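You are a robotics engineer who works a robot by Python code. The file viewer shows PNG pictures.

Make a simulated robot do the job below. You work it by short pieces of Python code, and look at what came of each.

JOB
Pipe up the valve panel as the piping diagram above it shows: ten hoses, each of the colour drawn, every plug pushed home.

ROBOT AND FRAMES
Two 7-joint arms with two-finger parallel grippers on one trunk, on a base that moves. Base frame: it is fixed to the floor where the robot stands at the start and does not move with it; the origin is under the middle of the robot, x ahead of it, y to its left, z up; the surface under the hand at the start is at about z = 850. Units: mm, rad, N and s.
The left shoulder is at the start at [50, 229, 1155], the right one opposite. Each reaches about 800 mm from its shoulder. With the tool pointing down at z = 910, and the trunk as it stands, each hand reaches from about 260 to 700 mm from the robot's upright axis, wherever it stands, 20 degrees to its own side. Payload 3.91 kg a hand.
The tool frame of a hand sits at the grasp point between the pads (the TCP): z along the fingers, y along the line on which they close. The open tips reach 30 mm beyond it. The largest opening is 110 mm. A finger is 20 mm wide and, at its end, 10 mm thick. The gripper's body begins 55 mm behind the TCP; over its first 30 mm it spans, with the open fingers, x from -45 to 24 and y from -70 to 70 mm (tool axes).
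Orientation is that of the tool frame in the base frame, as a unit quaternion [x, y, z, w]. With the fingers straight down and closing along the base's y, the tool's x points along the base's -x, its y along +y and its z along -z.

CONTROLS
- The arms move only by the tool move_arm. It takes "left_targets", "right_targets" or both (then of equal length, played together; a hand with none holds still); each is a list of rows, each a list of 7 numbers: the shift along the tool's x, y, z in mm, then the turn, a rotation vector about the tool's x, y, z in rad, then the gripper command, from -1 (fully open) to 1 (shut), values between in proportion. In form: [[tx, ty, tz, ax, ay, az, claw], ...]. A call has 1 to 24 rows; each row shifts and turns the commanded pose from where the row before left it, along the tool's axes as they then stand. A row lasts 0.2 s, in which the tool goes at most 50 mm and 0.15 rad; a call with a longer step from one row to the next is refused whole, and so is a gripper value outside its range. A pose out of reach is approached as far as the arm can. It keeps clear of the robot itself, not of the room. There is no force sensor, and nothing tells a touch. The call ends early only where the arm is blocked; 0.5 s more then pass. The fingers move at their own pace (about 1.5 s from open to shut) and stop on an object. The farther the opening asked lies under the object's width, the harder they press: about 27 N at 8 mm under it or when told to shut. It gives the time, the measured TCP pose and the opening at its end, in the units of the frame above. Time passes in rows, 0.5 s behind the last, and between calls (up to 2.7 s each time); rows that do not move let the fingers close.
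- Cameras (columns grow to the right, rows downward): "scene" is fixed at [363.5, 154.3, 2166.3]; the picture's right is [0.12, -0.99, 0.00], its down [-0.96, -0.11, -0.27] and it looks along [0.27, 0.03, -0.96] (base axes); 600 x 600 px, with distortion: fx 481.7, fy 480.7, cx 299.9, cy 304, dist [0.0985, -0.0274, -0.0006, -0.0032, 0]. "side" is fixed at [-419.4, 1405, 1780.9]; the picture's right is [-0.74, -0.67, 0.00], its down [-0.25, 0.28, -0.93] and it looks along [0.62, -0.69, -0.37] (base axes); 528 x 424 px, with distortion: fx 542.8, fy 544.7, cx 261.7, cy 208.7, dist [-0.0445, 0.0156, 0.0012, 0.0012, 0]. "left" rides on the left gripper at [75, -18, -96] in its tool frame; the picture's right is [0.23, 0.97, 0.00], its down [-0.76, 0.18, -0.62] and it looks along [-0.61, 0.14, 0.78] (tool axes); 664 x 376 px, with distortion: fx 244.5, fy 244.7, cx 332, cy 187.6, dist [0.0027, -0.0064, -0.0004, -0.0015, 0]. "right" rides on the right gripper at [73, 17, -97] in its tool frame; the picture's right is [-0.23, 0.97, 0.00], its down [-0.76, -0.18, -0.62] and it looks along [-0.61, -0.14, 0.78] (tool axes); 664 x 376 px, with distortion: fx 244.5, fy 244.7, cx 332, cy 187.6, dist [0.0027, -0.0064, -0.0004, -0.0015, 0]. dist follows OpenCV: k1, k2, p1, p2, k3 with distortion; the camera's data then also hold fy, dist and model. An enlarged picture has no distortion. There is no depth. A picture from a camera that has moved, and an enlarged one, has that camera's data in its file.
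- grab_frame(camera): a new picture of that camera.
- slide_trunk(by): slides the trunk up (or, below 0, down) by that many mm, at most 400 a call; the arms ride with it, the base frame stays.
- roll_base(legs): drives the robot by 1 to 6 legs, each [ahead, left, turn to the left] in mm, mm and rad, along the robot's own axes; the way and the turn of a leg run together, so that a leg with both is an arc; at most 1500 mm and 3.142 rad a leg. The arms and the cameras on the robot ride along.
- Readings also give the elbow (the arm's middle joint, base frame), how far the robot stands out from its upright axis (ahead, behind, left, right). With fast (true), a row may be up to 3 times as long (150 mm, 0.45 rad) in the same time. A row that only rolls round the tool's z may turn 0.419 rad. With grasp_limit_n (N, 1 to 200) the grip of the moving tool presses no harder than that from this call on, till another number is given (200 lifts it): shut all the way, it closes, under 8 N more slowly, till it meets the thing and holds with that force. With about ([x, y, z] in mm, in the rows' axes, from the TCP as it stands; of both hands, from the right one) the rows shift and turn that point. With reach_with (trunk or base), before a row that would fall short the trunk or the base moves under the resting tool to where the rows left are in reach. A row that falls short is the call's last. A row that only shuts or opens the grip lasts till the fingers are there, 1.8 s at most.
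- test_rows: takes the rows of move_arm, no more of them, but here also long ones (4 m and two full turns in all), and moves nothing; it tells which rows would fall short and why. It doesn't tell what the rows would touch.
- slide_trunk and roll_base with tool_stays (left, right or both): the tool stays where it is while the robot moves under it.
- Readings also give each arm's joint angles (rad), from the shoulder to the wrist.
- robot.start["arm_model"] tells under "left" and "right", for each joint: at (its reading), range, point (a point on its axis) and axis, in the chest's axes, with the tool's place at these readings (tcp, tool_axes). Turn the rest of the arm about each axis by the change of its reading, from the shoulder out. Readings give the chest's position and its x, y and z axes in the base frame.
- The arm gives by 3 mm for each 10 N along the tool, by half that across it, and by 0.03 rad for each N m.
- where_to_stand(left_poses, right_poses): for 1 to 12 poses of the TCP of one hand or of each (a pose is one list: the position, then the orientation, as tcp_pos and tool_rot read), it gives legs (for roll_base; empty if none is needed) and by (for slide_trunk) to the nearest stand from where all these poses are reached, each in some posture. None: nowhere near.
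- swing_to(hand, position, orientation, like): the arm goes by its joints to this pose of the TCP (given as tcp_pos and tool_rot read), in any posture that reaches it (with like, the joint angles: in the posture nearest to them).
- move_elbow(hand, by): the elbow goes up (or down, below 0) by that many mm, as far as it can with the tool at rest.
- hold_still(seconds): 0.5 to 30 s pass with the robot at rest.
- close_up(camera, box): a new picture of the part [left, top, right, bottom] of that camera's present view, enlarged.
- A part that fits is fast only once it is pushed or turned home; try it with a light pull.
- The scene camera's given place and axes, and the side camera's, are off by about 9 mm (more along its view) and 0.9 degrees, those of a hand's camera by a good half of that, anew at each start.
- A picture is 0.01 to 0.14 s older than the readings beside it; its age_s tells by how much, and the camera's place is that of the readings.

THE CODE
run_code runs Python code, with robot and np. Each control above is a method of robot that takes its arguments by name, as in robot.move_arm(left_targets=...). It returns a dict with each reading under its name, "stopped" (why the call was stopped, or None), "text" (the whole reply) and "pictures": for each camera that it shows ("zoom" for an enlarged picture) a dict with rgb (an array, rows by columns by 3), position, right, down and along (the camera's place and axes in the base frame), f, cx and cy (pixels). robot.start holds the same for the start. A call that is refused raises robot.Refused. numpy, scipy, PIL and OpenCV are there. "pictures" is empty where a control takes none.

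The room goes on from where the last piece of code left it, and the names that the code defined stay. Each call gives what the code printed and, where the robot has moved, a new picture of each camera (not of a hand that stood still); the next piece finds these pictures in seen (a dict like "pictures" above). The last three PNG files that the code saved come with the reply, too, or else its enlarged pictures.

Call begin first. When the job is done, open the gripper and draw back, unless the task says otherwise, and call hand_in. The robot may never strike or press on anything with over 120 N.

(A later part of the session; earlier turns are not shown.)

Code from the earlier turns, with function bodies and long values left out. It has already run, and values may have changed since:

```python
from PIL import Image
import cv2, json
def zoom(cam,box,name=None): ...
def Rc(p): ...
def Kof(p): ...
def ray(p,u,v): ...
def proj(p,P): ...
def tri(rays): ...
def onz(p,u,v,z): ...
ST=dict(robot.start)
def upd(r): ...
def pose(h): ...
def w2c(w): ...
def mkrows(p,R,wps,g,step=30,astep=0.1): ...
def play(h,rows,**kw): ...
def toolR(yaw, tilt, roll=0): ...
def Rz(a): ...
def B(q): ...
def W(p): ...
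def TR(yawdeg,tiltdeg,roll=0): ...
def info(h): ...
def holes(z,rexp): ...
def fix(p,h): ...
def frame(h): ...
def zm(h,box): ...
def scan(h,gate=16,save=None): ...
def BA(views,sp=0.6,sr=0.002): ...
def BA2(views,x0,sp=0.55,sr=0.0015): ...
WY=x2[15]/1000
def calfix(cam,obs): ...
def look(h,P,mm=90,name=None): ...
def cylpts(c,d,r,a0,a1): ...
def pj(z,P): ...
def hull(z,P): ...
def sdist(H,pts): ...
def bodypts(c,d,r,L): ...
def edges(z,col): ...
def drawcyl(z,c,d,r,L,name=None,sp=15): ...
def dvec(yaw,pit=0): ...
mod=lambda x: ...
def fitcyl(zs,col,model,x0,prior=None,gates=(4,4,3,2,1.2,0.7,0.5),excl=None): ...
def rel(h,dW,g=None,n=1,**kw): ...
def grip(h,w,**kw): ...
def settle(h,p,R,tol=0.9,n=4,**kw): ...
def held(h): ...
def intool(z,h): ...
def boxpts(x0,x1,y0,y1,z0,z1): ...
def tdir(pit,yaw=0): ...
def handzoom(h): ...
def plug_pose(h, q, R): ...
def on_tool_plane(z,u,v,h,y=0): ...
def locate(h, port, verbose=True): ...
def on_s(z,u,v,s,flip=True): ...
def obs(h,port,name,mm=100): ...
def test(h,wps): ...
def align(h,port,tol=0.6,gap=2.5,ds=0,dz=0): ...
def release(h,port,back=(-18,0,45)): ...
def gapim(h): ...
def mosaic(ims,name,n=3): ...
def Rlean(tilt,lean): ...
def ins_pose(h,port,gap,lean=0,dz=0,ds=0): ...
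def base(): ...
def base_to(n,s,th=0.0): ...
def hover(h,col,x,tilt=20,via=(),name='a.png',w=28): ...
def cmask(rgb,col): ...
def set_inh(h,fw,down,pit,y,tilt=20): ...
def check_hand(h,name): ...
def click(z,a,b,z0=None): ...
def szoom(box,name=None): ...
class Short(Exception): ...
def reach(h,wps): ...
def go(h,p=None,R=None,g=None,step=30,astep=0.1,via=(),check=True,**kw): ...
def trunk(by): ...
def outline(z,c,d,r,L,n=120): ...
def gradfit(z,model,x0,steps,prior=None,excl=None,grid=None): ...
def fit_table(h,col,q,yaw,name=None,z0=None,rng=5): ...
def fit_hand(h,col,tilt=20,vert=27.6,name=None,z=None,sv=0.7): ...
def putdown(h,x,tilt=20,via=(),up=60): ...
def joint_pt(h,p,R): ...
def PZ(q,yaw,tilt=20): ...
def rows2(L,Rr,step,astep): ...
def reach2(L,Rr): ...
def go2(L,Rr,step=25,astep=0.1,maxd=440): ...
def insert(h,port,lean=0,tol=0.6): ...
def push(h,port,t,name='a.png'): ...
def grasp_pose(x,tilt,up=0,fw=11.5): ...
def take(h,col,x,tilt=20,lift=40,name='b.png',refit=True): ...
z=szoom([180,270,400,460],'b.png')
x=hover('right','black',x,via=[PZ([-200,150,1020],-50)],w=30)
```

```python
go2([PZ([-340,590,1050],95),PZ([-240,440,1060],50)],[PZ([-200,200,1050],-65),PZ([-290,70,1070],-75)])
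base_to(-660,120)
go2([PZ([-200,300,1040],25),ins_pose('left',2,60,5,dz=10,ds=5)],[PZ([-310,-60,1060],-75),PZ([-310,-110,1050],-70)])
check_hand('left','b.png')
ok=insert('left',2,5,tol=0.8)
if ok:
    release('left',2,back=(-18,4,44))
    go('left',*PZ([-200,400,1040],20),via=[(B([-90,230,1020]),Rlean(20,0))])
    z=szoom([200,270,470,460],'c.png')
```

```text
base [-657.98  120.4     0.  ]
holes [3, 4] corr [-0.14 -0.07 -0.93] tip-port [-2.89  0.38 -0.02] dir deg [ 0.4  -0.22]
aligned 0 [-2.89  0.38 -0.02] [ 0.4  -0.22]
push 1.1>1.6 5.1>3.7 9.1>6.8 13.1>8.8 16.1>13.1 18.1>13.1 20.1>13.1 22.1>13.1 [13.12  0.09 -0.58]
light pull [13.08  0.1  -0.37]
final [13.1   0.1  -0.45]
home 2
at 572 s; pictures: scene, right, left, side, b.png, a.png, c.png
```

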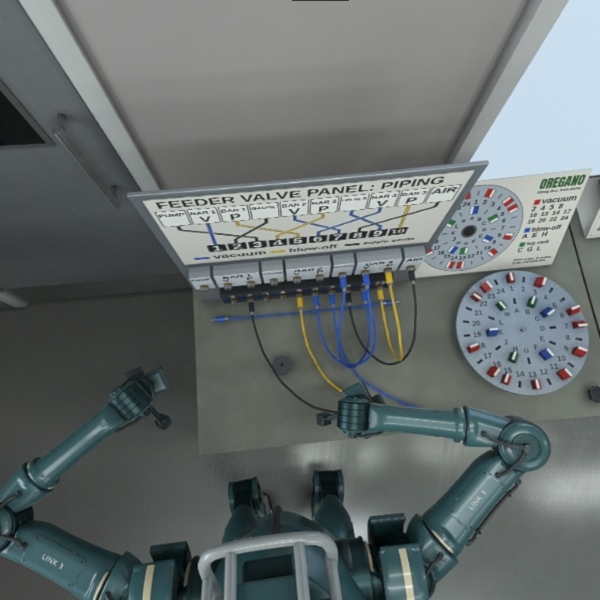

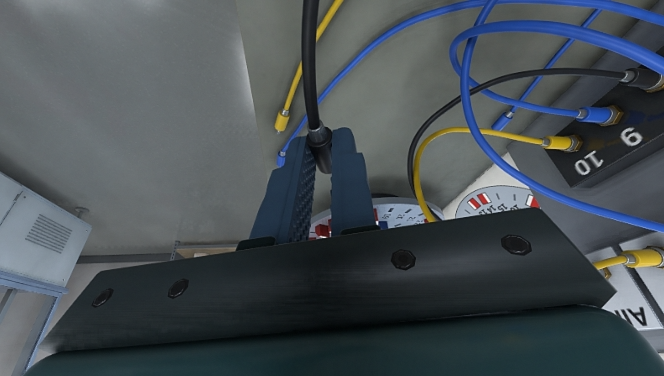

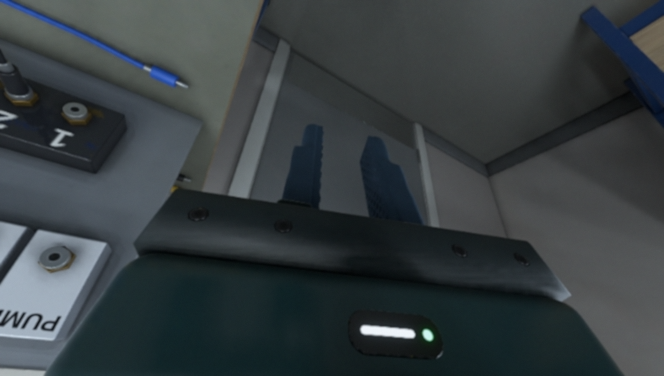

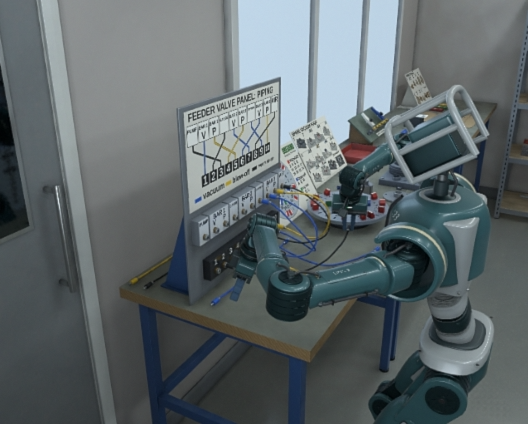

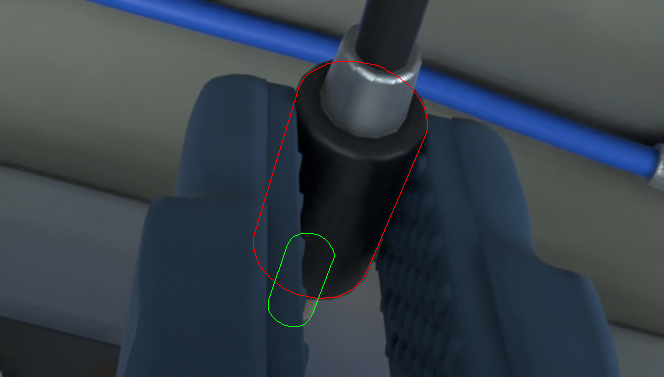

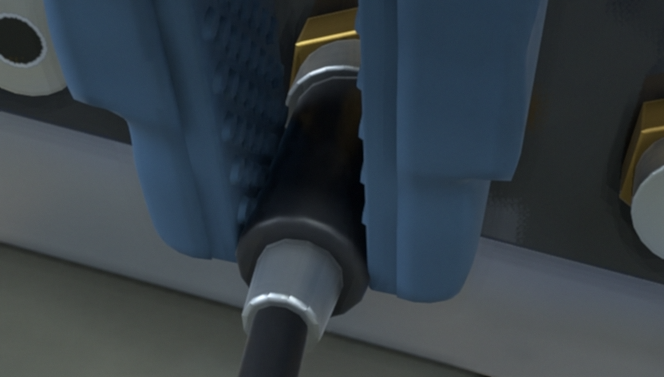

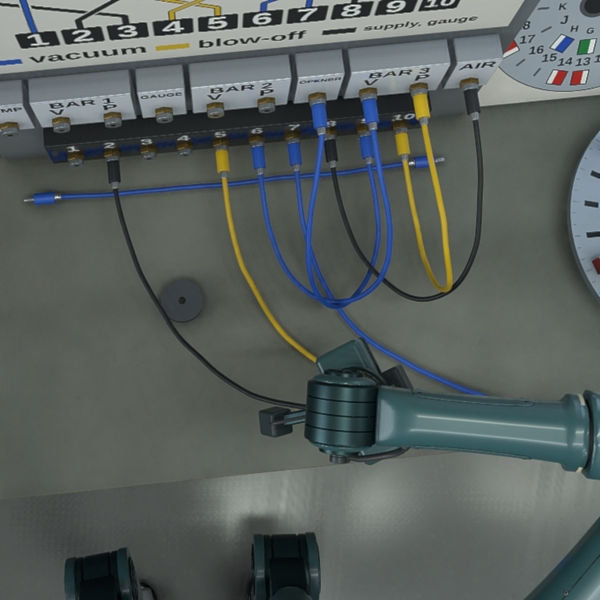

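```python
putdown('right',[-345,-95,-110])
go('right',*PZ([-300,-200,1130],-60))
grip('left',0)
R=TR(0,40); p=B([-11.2,245,884]); ax=R[:,2]
go('left',p-ax*45,R,via=[PZ([-120,260,980],0,35)],step=18); settle('left',p-ax*45,R,tol=1.5,n=1)
go('left',p,R,step=6); info('left')
Image.fromarray(handzoom('left')['rgb']).save('a.png')
rel('left',[-104,0,0],n=16)
rel('left',[4,0,0]); rel('left',[-10,0,70],n=3)
z=look('left',B([-110,240,857]),mm=200,name='b.png')
zs=szoom([200,270,470,460],'c.png')
```

```text
left W [-12.01 244.77 886.5 ] j [ 1.32  0.43 -1.68  1.29 -2.4   0.94 -1.95] w 0.1 elb [-331.45  455.76 1114.6 ]
at 592 s; pictures: scene, right, left, side, a.png, b.png, c.png
```

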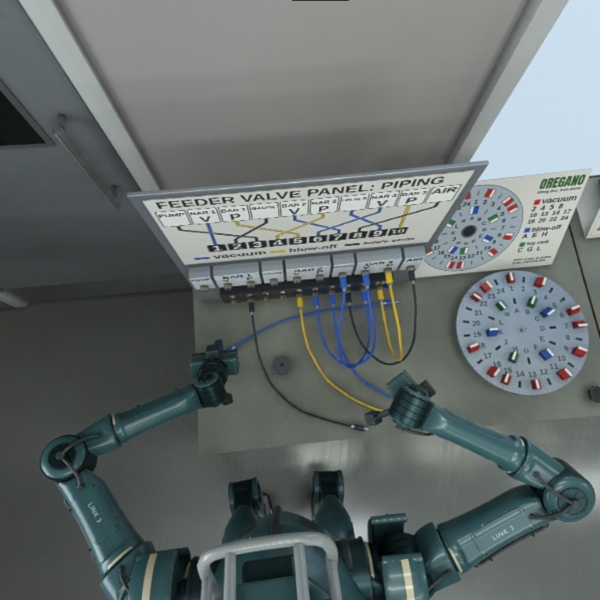

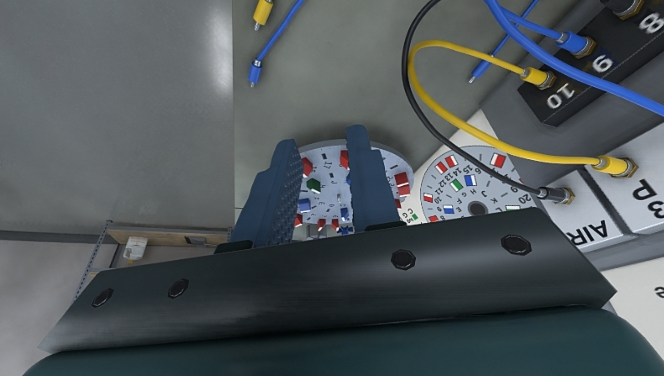

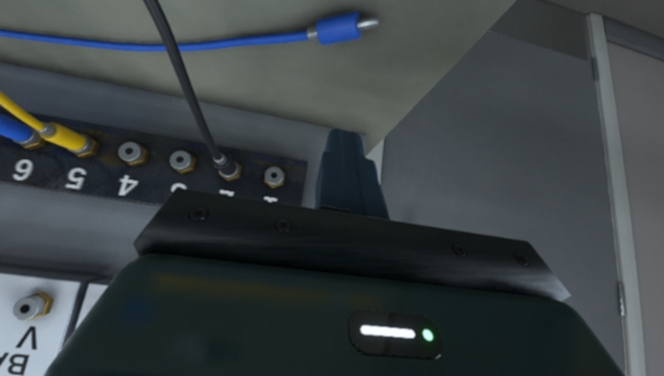

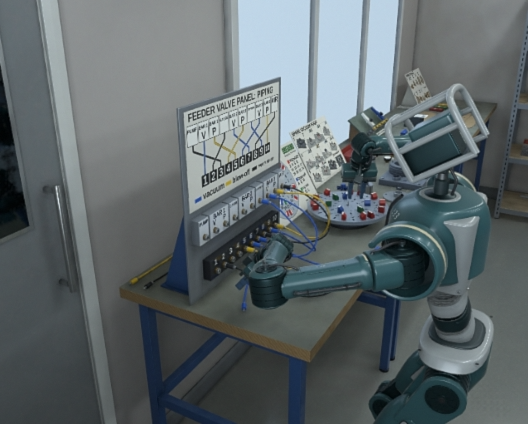

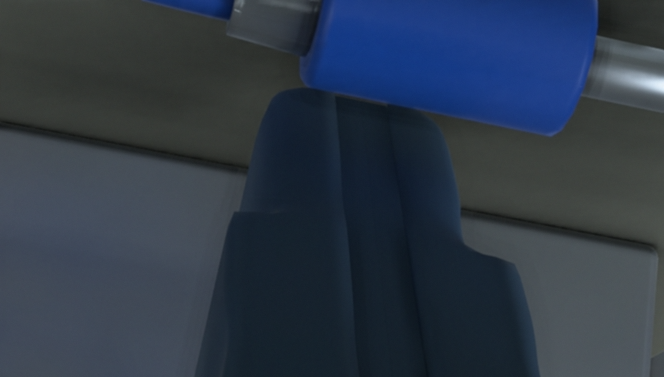

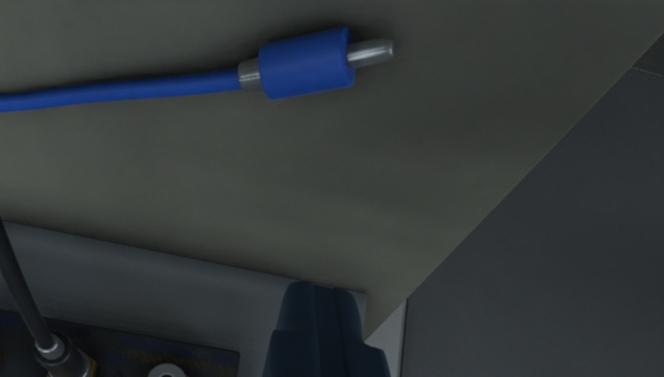

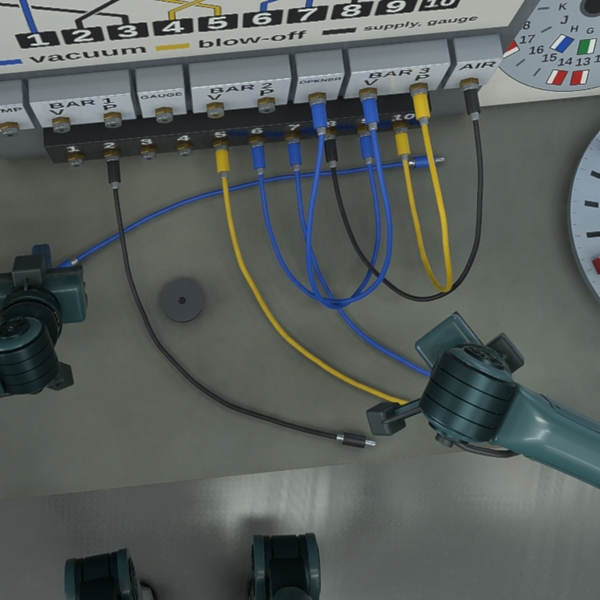

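```python
x=click(z,(265,72),(350,58))
x=fit_table('left','blue',x[:2],x[2])
grip('left',30)
p,R=grasp_pose([x[0],x[1],min(x[2],105)],20,up=30); go('left',p,R,via=[PZ([-130,250,990],50,20)])
x=fit_table('left','blue',x[:2],x[2],'a.png'); info('left')
print('cam',W(frame('left')['position']))
```

```text
click [-109.46  232.77  117.75]
plug [-109.65  232.91  119.97] scale 1.008 score 0.63
plug [-111.12  233.98  119.81] scale 1.010 score 0.68
left W [-105.35  224.09  915.7 ] j [ 1.33  0.13 -1.44  0.96 -1.98  1.82 -0.5 ] w 30.0 elb [-308.8   365.26 1116.5 ]
cam [-56.46 128.06 994.23]
at 598 s; pictures: scene, left, side, a.png
```

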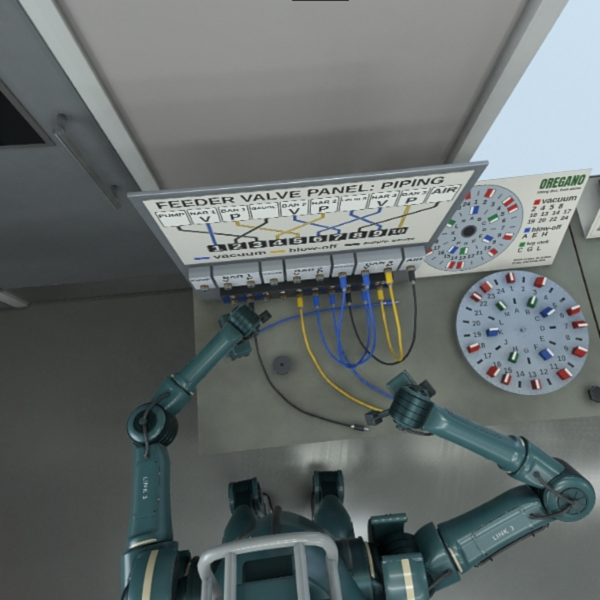

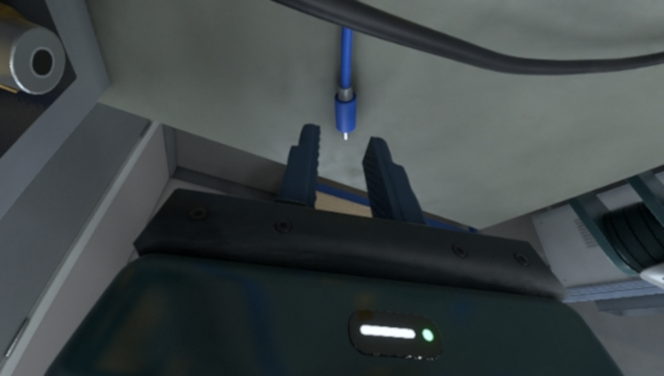

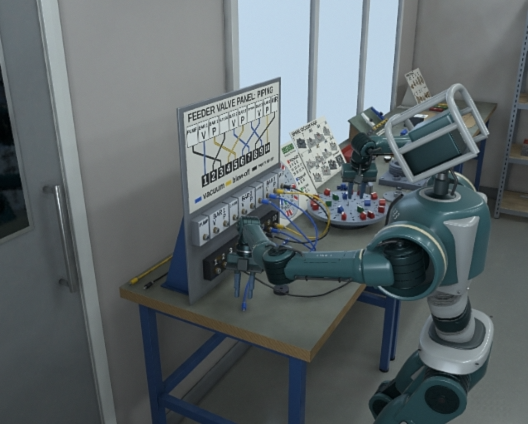

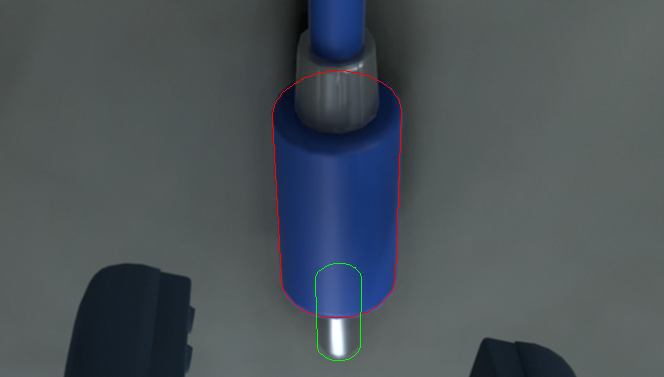

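```python
take('left','blue',[x[0],x[1],104],lift=28,name='a.png',refit=False)
go('left',*PZ([-125,550,920],92),via=[PZ([-115,320,915],97)],step=12)
base_to(-660,220)
go('left',*PZ([-390,600,935],110),via=[PZ([-200,650,930],97)],step=12)
z=szoom([180,270,400,460],'b.png')
```

```text
err [ 1.07 -0.78 -0.51] width 12.5 vert 26.2
in hand fw,down,pitch,y [11.34 26.3  19.03 -0.04] score 0.69
base [-659.65  218.11   -0.01]
at 616 s; pictures: scene, right, left, side, a.png, b.png
```

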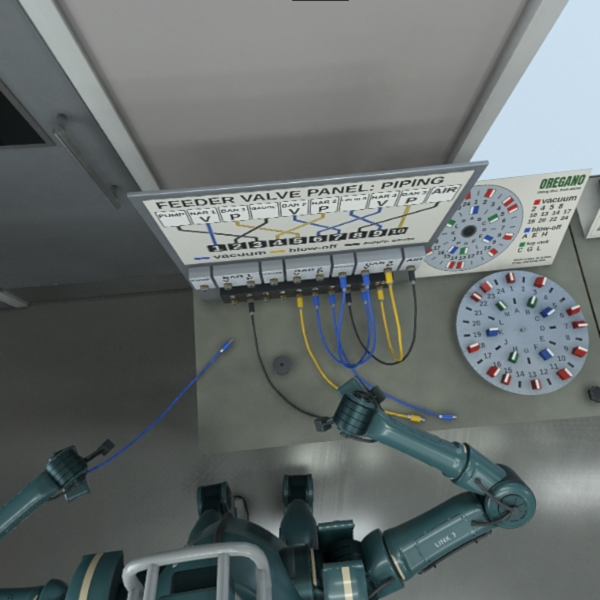

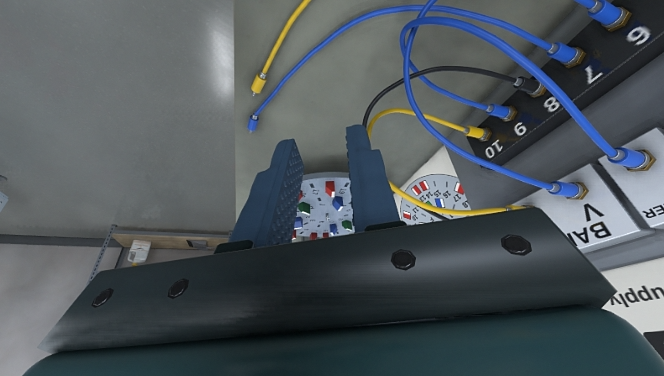

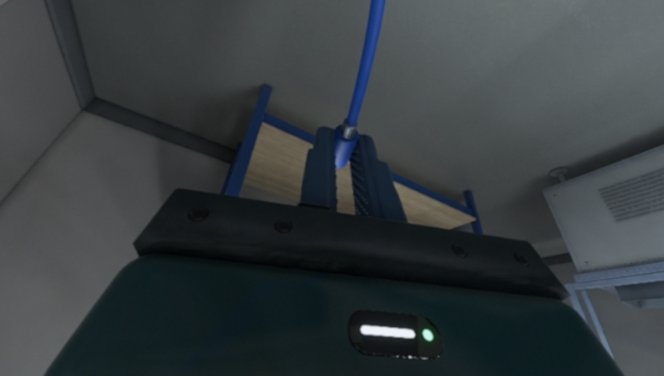

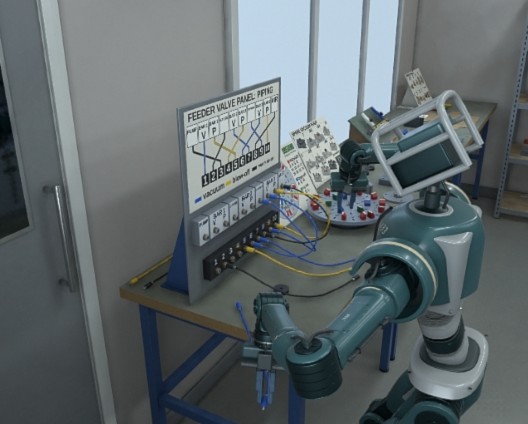

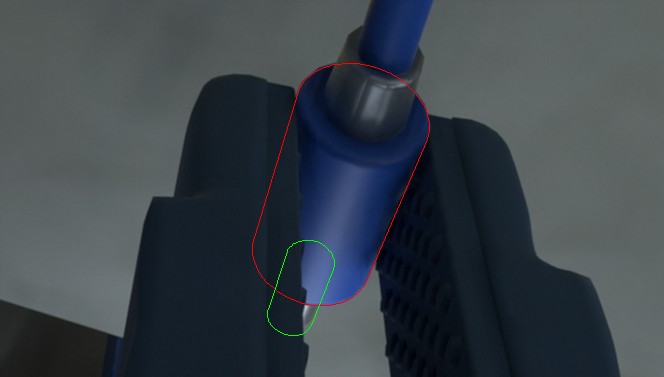

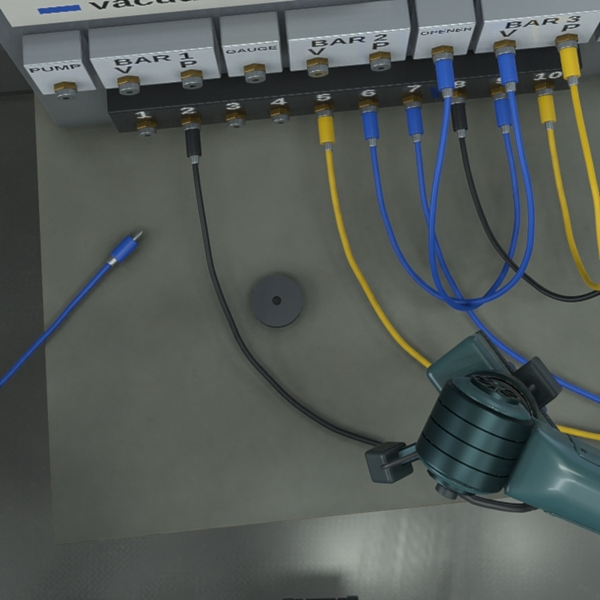

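```python
x=click(z,(116,258),(134,240))
x=hover('right','blue',x,via=[PZ([-200,150,1030],-50)],w=30)
take('right','blue',x,lift=30,name='c.png')
go2([PZ([-340,590,1050],95),PZ([-240,440,1060],50)],[PZ([-200,200,1050],-65),PZ([-290,70,1070],-75)])
base_to(-660,170)
go2([PZ([-200,330,1040],25),ins_pose('left',1,60,5,dz=10,ds=5)],[PZ([-310,-20,1070],-70),PZ([-290,-60,1080],-60)])
check_hand('left','b.png')
ok=insert('left',1,5,tol=0.8)
```

```text
click [-96.14 237.19 -49.11]
plug [-95.44 237.14 -48.88] scale 1.007 score 0.75
plug [-96.25 238.47 -48.68] scale 0.995 score 0.76
err [ 1.48  0.25 -0.81] width 12.7 vert 26.6
in hand fw,down,pitch,y [10.44 26.7  19.38 -0.13] score 0.64
base [-663.42  173.15    0.  ]
holes [3, 4] corr [ 0.07  0.62 -0.68] tip-port [-3.31 -1.11 -0.49] dir deg [0.05 0.25]
aligned 2 [-2.65 -0.16 -0.6 ] [0.11 0.27]
push 1.3>1.0 5.3>3.5 9.3>6.7 13.3>8.2 16.3>12.4 18.3>12.7 20.3>12.3 [12.29  0.14  0.71]
light pull [12.33  0.2   0.64]
final [12.56  0.01  0.53]
home 1
at 647 s; pictures: scene, right, left, side, c.png, b.png, a.png
```

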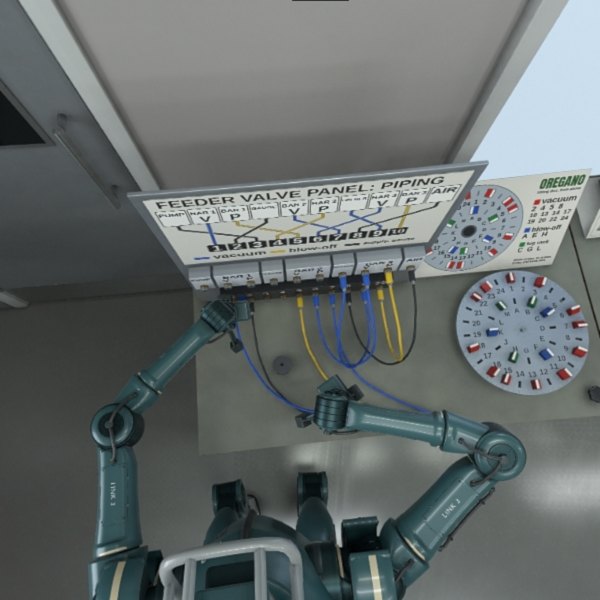

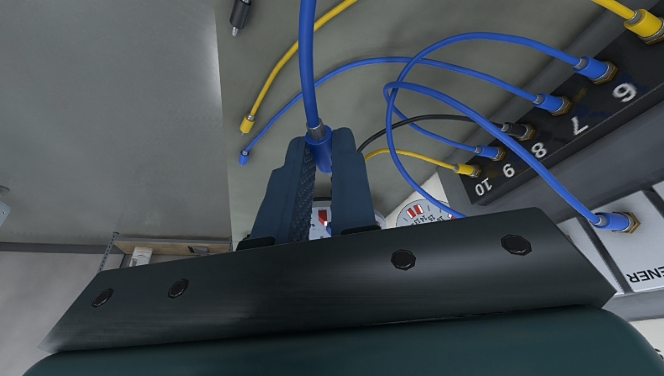

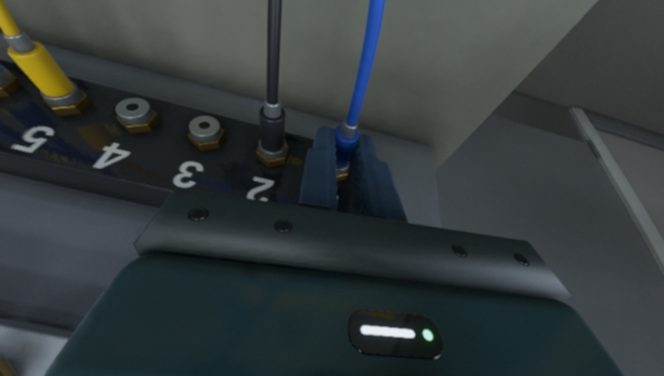

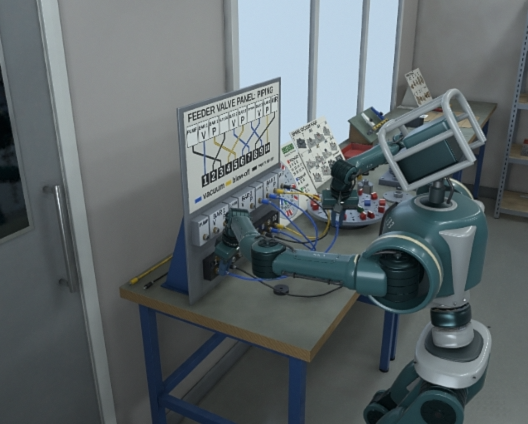

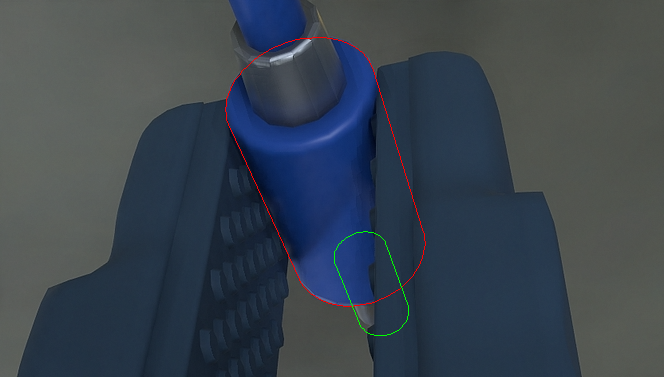

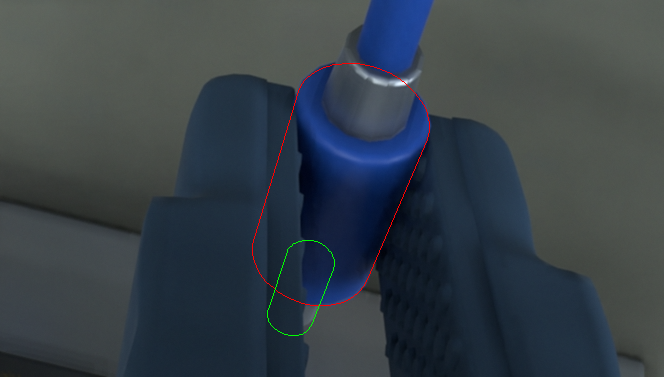

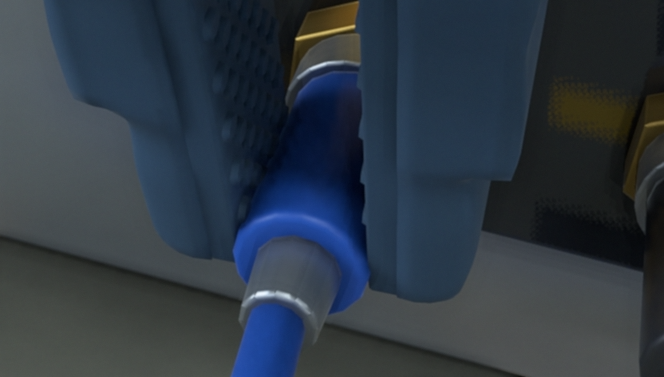

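```python
release('left',1,back=(-18,4,44))
go('left',*PZ([-220,520,1080],20),via=[(B([-90,280,1020]),Rlean(20,0))])
print(reach('right',[PZ([-220,130,1130],-20),ins_pose('right','B1V',60,-15,dz=10),ins_pose('right','B1V',-22,-15)]))
go('right',*ins_pose('right','B1V',60,-15,dz=10),via=[PZ([-220,130,1130],-20)],step=20)
check_hand('right','b.png')
tx=reach('right',[ins_pose('right','B1V',-22,-15)]); print(tx)
if 'every row' in tx: ok=insert('right','B1V',-15)
```

```text
every row is in reach
every row is in reach
holes ['PUMP'] corr [0.54 0.89 0.81] tip-port [-2.87 -0.45  0.55] dir deg [-0.07 -0.13]
aligned 3 [-2.91 -0.02  0.6 ] [-0.16 -0.09]
push 1.1>0.9 5.1>3.0 9.1>5.9 13.1>7.5 16.1>11.3 18.1>11.8 20.1>11.8 [11.77  0.02  0.97]
light pull [11.74 -0.07  1.11]
final [11.8  -0.04  1.05]
home B1V
at 671 s; pictures: scene, right, left, side, b.png, a.png
```

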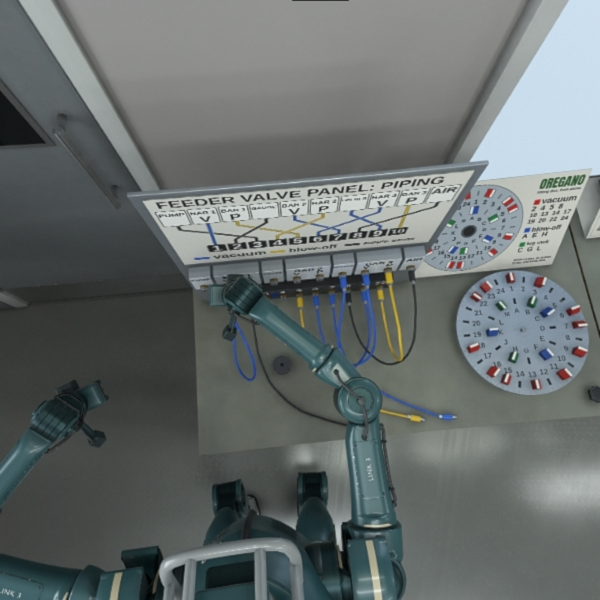

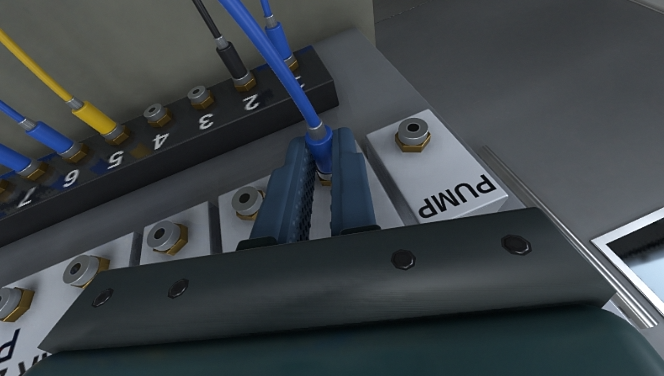

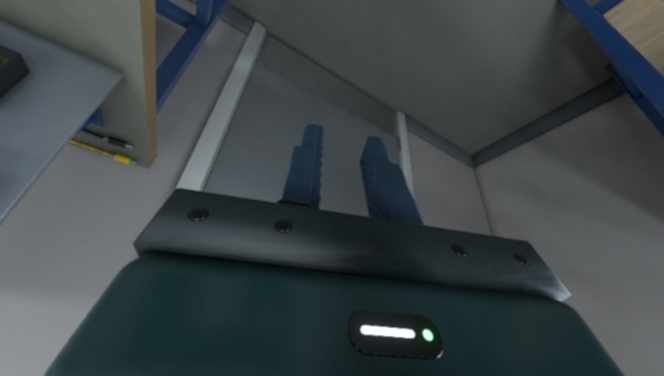

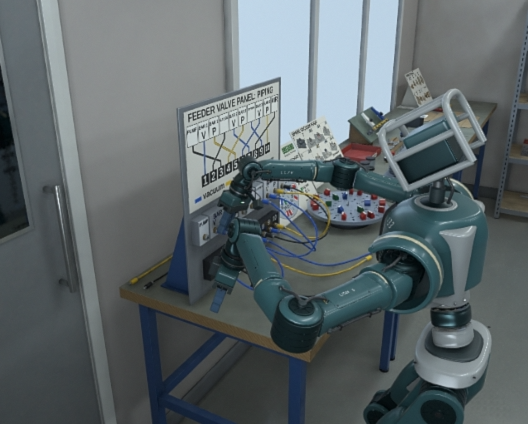

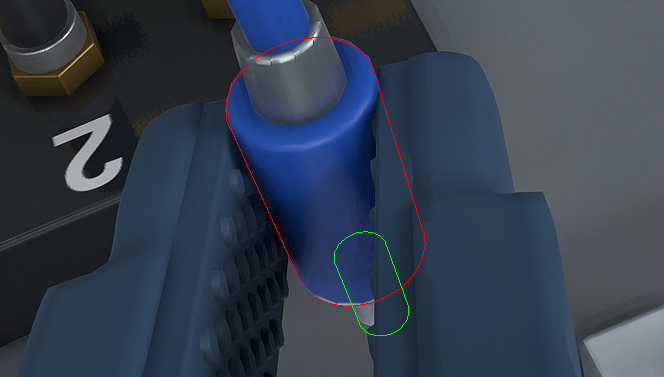

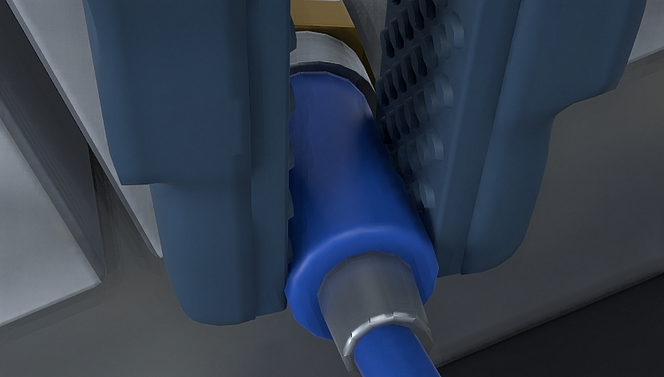

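```python
release('right','B1V',back=(-18,-12,43))
go('right',*PZ([-330,-60,1150],-30),via=[PZ([-130,130,1200],0)])
go('left',*PZ([-60,470,1080],0,30))
zl=look('left',B([260,270,857]),mm=330,name='a.png')
zs=zm('side',[105,240,205,320]); Image.fromarray(zs['rgb']).save('b.png')
szoom([0,0,300,330],'c.png');
```

```text
at 678 s; pictures: scene, right, left, side, a.png, b.png, c.png
```

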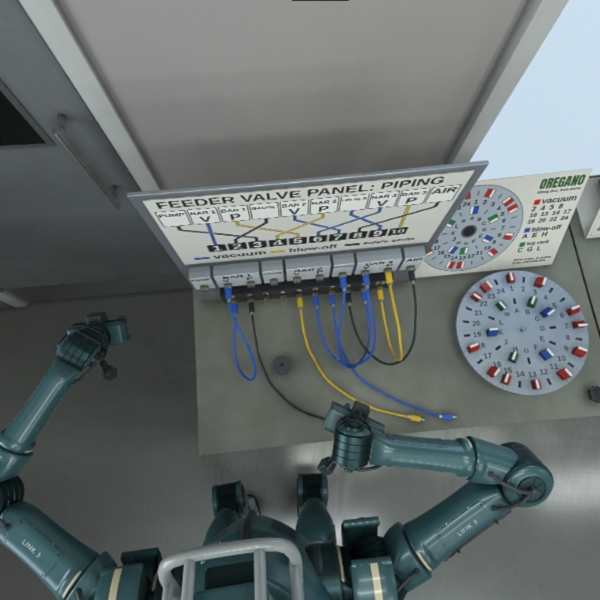

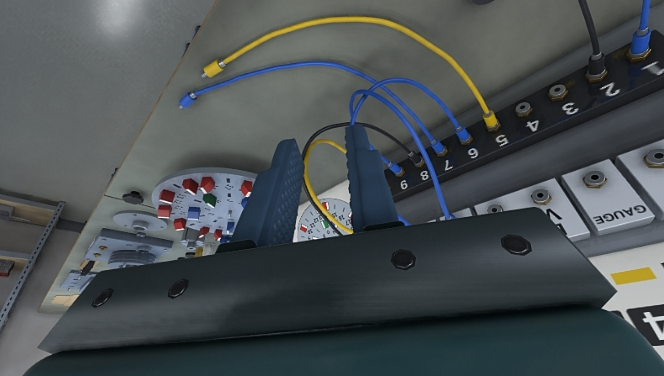

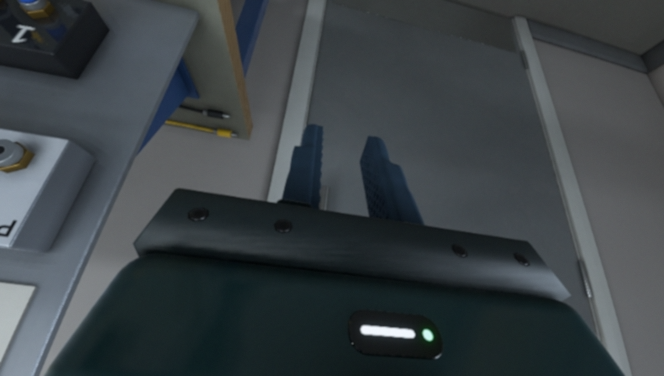

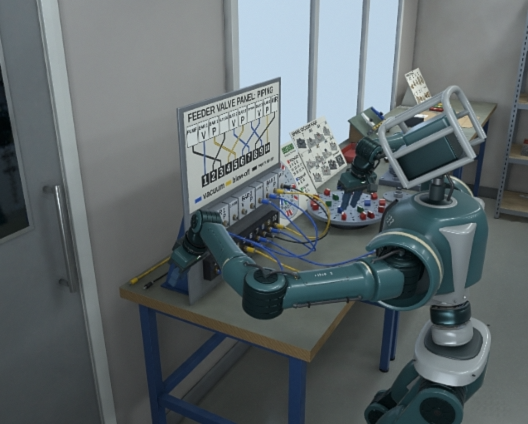

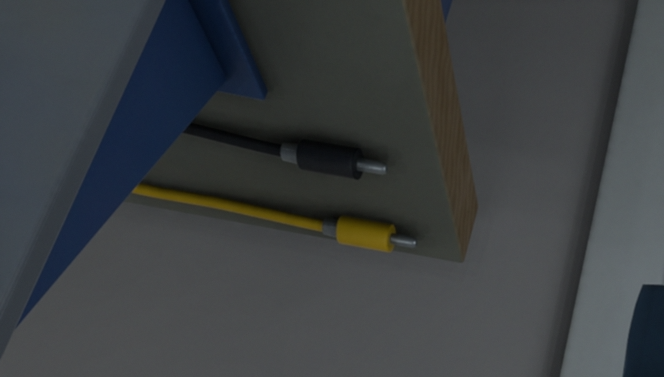

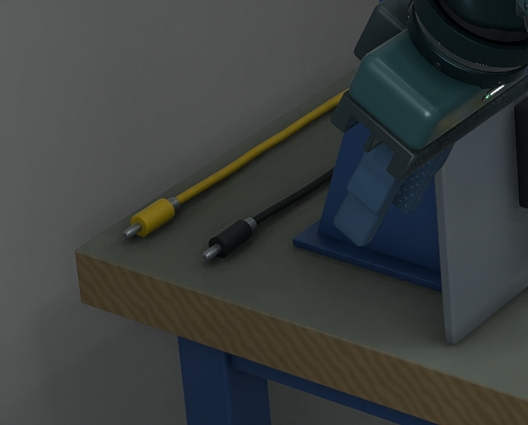

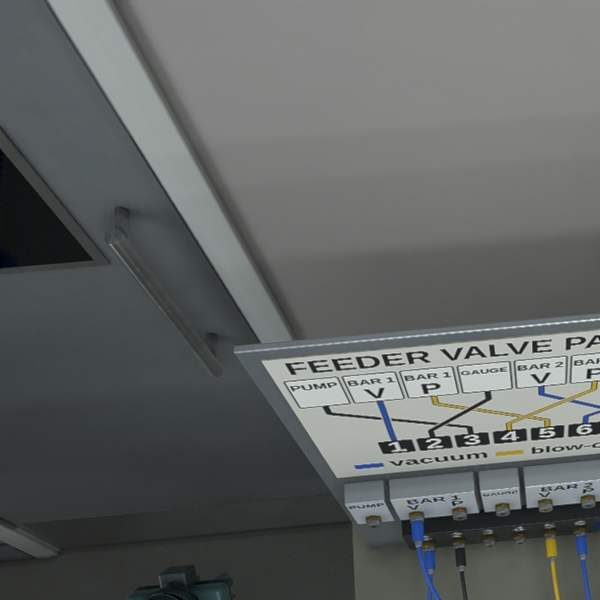

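```python
for nm,a,b in [('yellow',(365,235),(153,217)),('black',(330,160),(230,238)),('corner',(462,262),(76,250)),('foot',(265,95),(294,238))]:
    P,e=tri([ray(zl,*a),ray(zs,*b)]); print(nm,W(P),np.round(e[0],1),'onz',W(onz(zl,*a,857)))
sc=frame('scene'); sd=frame('side'); fl=frame('left')
print('handle top',W(tri([ray(sc,62,128),ray(sd,57,188)])[0]),'bottom',W(tri([ray(sc,119,205),ray(sd,74,290)])[0]))
for u,v in[(40,308),(110,300),(185,291),(28,304)]: print('door base',W(onz(sc,u,v,0)))
for u,v in[(530,37),(640,72),(650,55),(520,22)]: print('wall base',W(onz(fl,u,v,0)))
print('panel foot',W(onz(zs,448,345,850)),W(onz(zs,442,343,850)))
go('left',*PZ([-60,560,1150],-20,20))
Image.fromarray(frame('left')['rgb']).save('a.png')
zs=zm('side',[100,180,260,340]); Image.fromarray(zs['rgb']).save('b.png')
print(ST['stands out'])
```

```text
yellow [295.23 277.84 857.69] 0.4 onz [297.25 277.06 857.  ]
black [234.94 274.05 856.74] 0.2 onz [234.86 274.09 857.  ]
corner [319.79 323.17 849.64] 0.0 onz [307.   326.35 857.  ]
foot [198.42 255.13 856.03] 0.8 onz [195.78 256.38 857.  ]
handle top [ 332.12  499.59 1259.19] bottom [324.57 501.25 931.55]
door base [ 343.05 1178.04    0.  ]
door base [351.09 870.39   0.  ]
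door base [361.71 527.38   0.  ]
door base [ 367.44 1230.73    0.  ]
wall base [ 422.86 1369.44    0.  ]
wall base [ 426.31 2027.8     0.  ]
wall base [ 344.23 1955.33    0.  ]
wall base [ 378.53 1271.81    0.  ]
panel foot [ 45.81 300.98 850.  ] [ 50.27 300.91 850.  ]
Traceback (most recent call last):
  File "code79", line 9, in <module>
    go('left',*PZ([-60,560,1150],-20,20))
    ~~^^^^^^^^^^^^^^^^^^^^^^^^^^^^^^^^^^^
  File "code45", line 14, in go
    if 'every row is in reach' not in tx: raise Short(tx[:500])
                                          ^^^^^^^^^^^^^^^^^^^^^
Short: left hand would fall short: row 1 (row 1: joint 7 at its end (1 is at the shoulder); short by 37.0 mm and 0.122 rad; another posture of the arm reaches the last pose; with reach_with the robot looks for a place from which the rows are in reach)
at 678 s; pictures: scene, side
```

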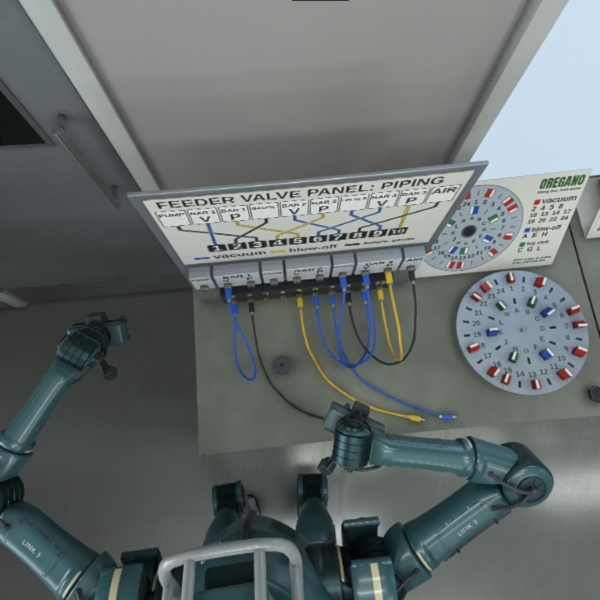

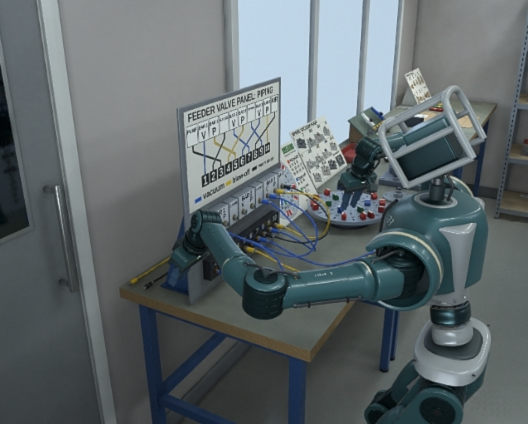

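```python
go('left',*PZ([-300,440,1120],40,15))
base_to(-720,820)
base_to(-720,820,-np.pi/2)
info('left');info('right'); print(ST['stands out'])
```

```text
base [-711.73  815.16    0.  ]
base [-724.45  821.99   -1.57]
left W [-450.51  463.98 1119.5 ] j [ 1.78  1.12 -1.38  2.27 -1.51  1.88 -1.31] w 27.1 elb [-220.79  623.91 1229.9 ]
right W [-949.2   492.31 1149.9 ] j [ 2.11  1.04 -1.57  2.39 -1.38  1.79 -1.29] w 26.9 elb [-1204.2    622.85  1281.8 ]
[403.0, 295.0, 561.0, 544.0]
at 691 s; pictures: scene, right, left, side
```

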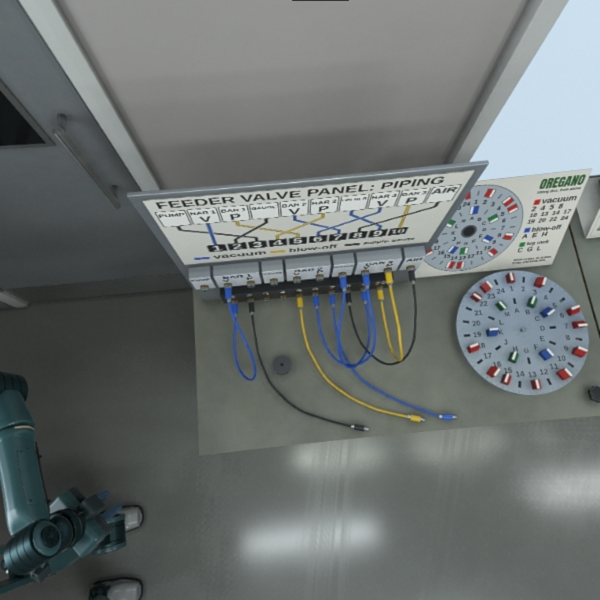

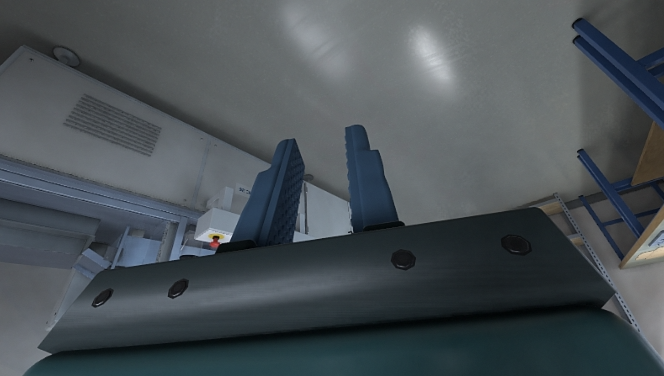

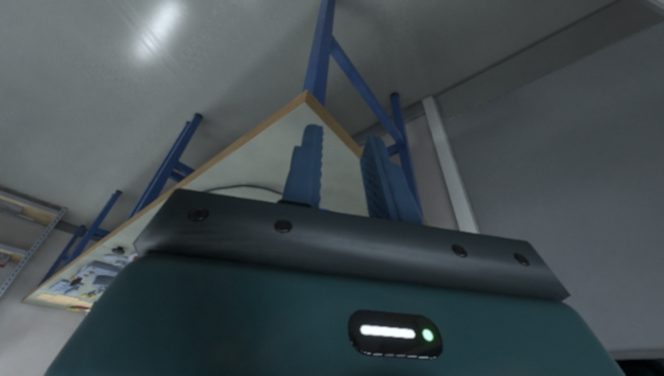

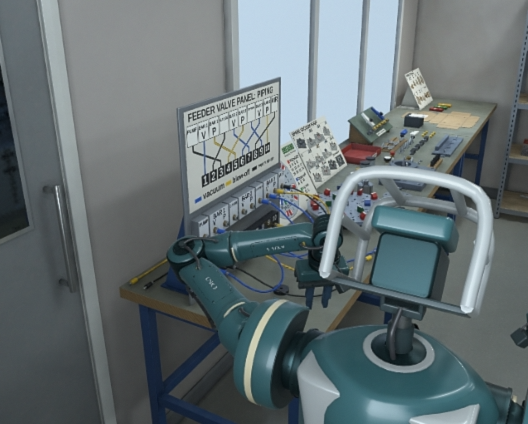

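```python
base_to(-340,820,-np.pi/2)
go('left',*PZ([130,440,1080],-70,25)); info('left'); print(ST['stands out'])
f1=frame('left'); Image.fromarray(cv2.resize(f1['rgb'][::-1,::-1],None,fx=1.5,fy=1.5)).save('a.png')
zl=look('left',B([260,200,857]),mm=400); Image.fromarray(zl['rgb'][::-1,::-1]).save('b.png')
```

```text
base [-331.55  819.61   -1.57]
left W [ 129.99  441.37 1078.6 ] j [ 1.61  1.71 -1.37  2.12 -1.75  1.46 -2.38] w 27.1 elb [ 204.84  791.68 1185.1 ]
[406.0, 295.0, 598.0, 543.0]
at 697 s; pictures: scene, right, left, side, a.png, b.png
```

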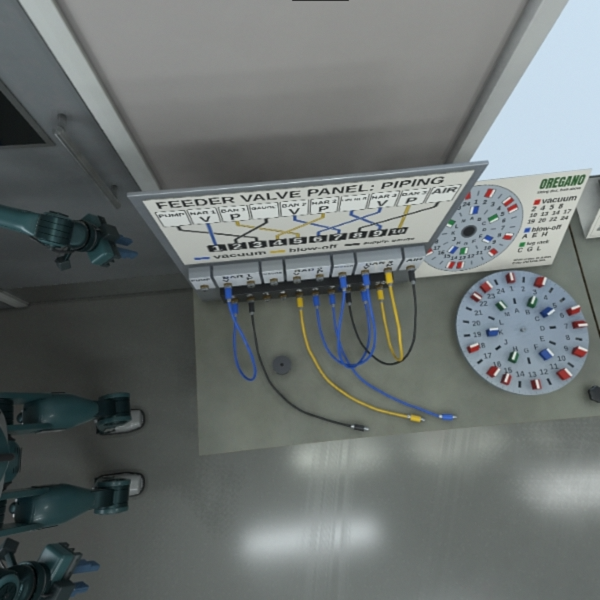

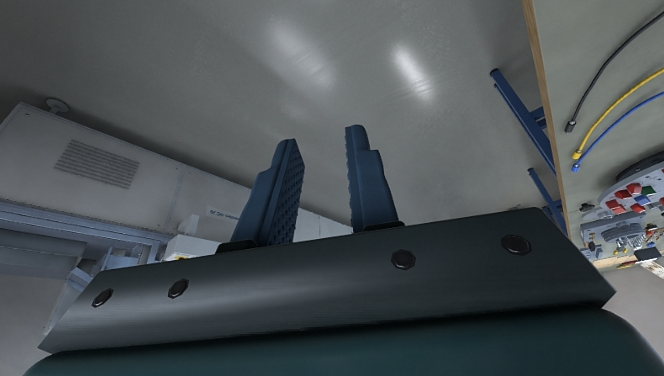

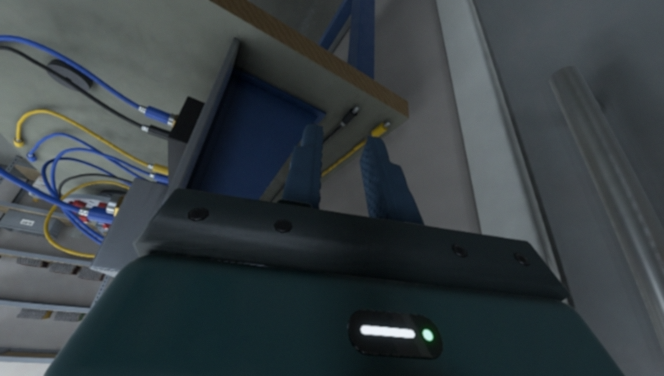

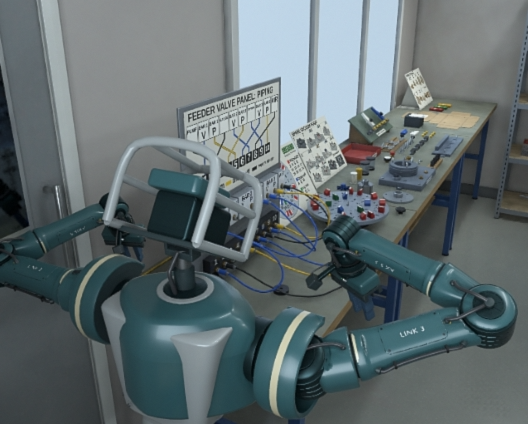

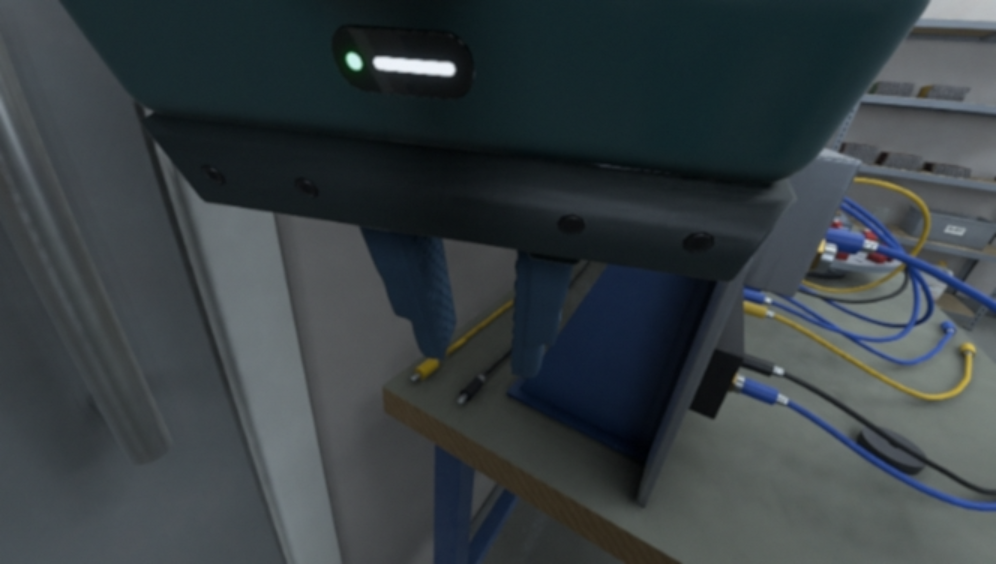

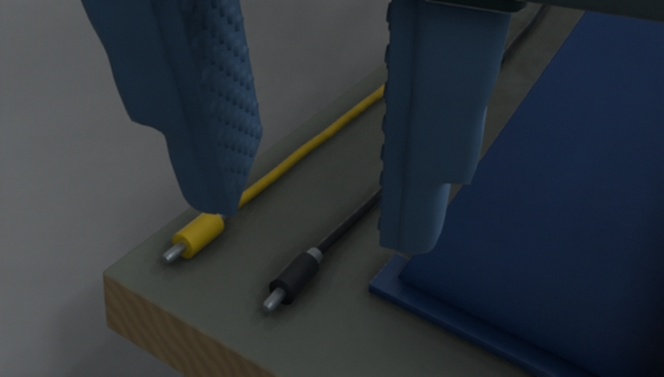

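```python
def vline(items):
    A=[];b=[]
    for p,u,v in items:
        o,d=ray(p,u,v); o=W(o); d=Rz(WY).T@d; nrm=np.array([-d[1],d[0]]); nrm/=np.linalg.norm(nrm); A.append(nrm); b.append(nrm@o[:2])
    s=np.linalg.lstsq(np.array(A),np.array(b),rcond=None)[0]; return s,np.array(A)@s-b
print('frame edge by wall',vline([(f1,437,5),(f1,458,110),(f1,479,225),(sc,58,0),(sc,110,100),(sc,148,170),(sd,40,0),(sd,118,420)]))
print('frame edge by door',vline([(f1,470,5),(f1,497,110),(f1,527,235),(sc,24,0),(sc,80,100),(sc,128,185),(sd,24,0),(sd,103,420)]))
print('handle',vline([(f1,566,75),(f1,610,160),(sc,62,135),(sc,118,203),(sd,58,195),(sd,74,285)]))
for u,v in[(400,278),(490,150),(583,12)]: print('brace',on_s(zl,u,v,240))
zz=zm('left',[380,0,600,240]); Image.fromarray(zz['rgb'][::-1,::-1]).save('a.png')
```

```text
frame edge by wall (array([371.35, 385.99]), array([  6.03,   5.95,   7.55,   4.34,  -2.43,  -5.98, -31.4 ,  14.06]))
frame edge by door (array([366.82, 443.04]), array([  5.03,  10.69,  15.7 ,  10.94,  -2.14, -19.45, -29.11,   3.15]))
handle (array([323.72, 504.8 ]), array([-3.48, -4.17, -0.29,  4.65,  0.82,  4.21]))
brace [191.2  240.   854.15]
brace [157.12 240.   949.86]
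brace [ 131.16  240.   1026.57]
at 697 s; pictures: a.png
```

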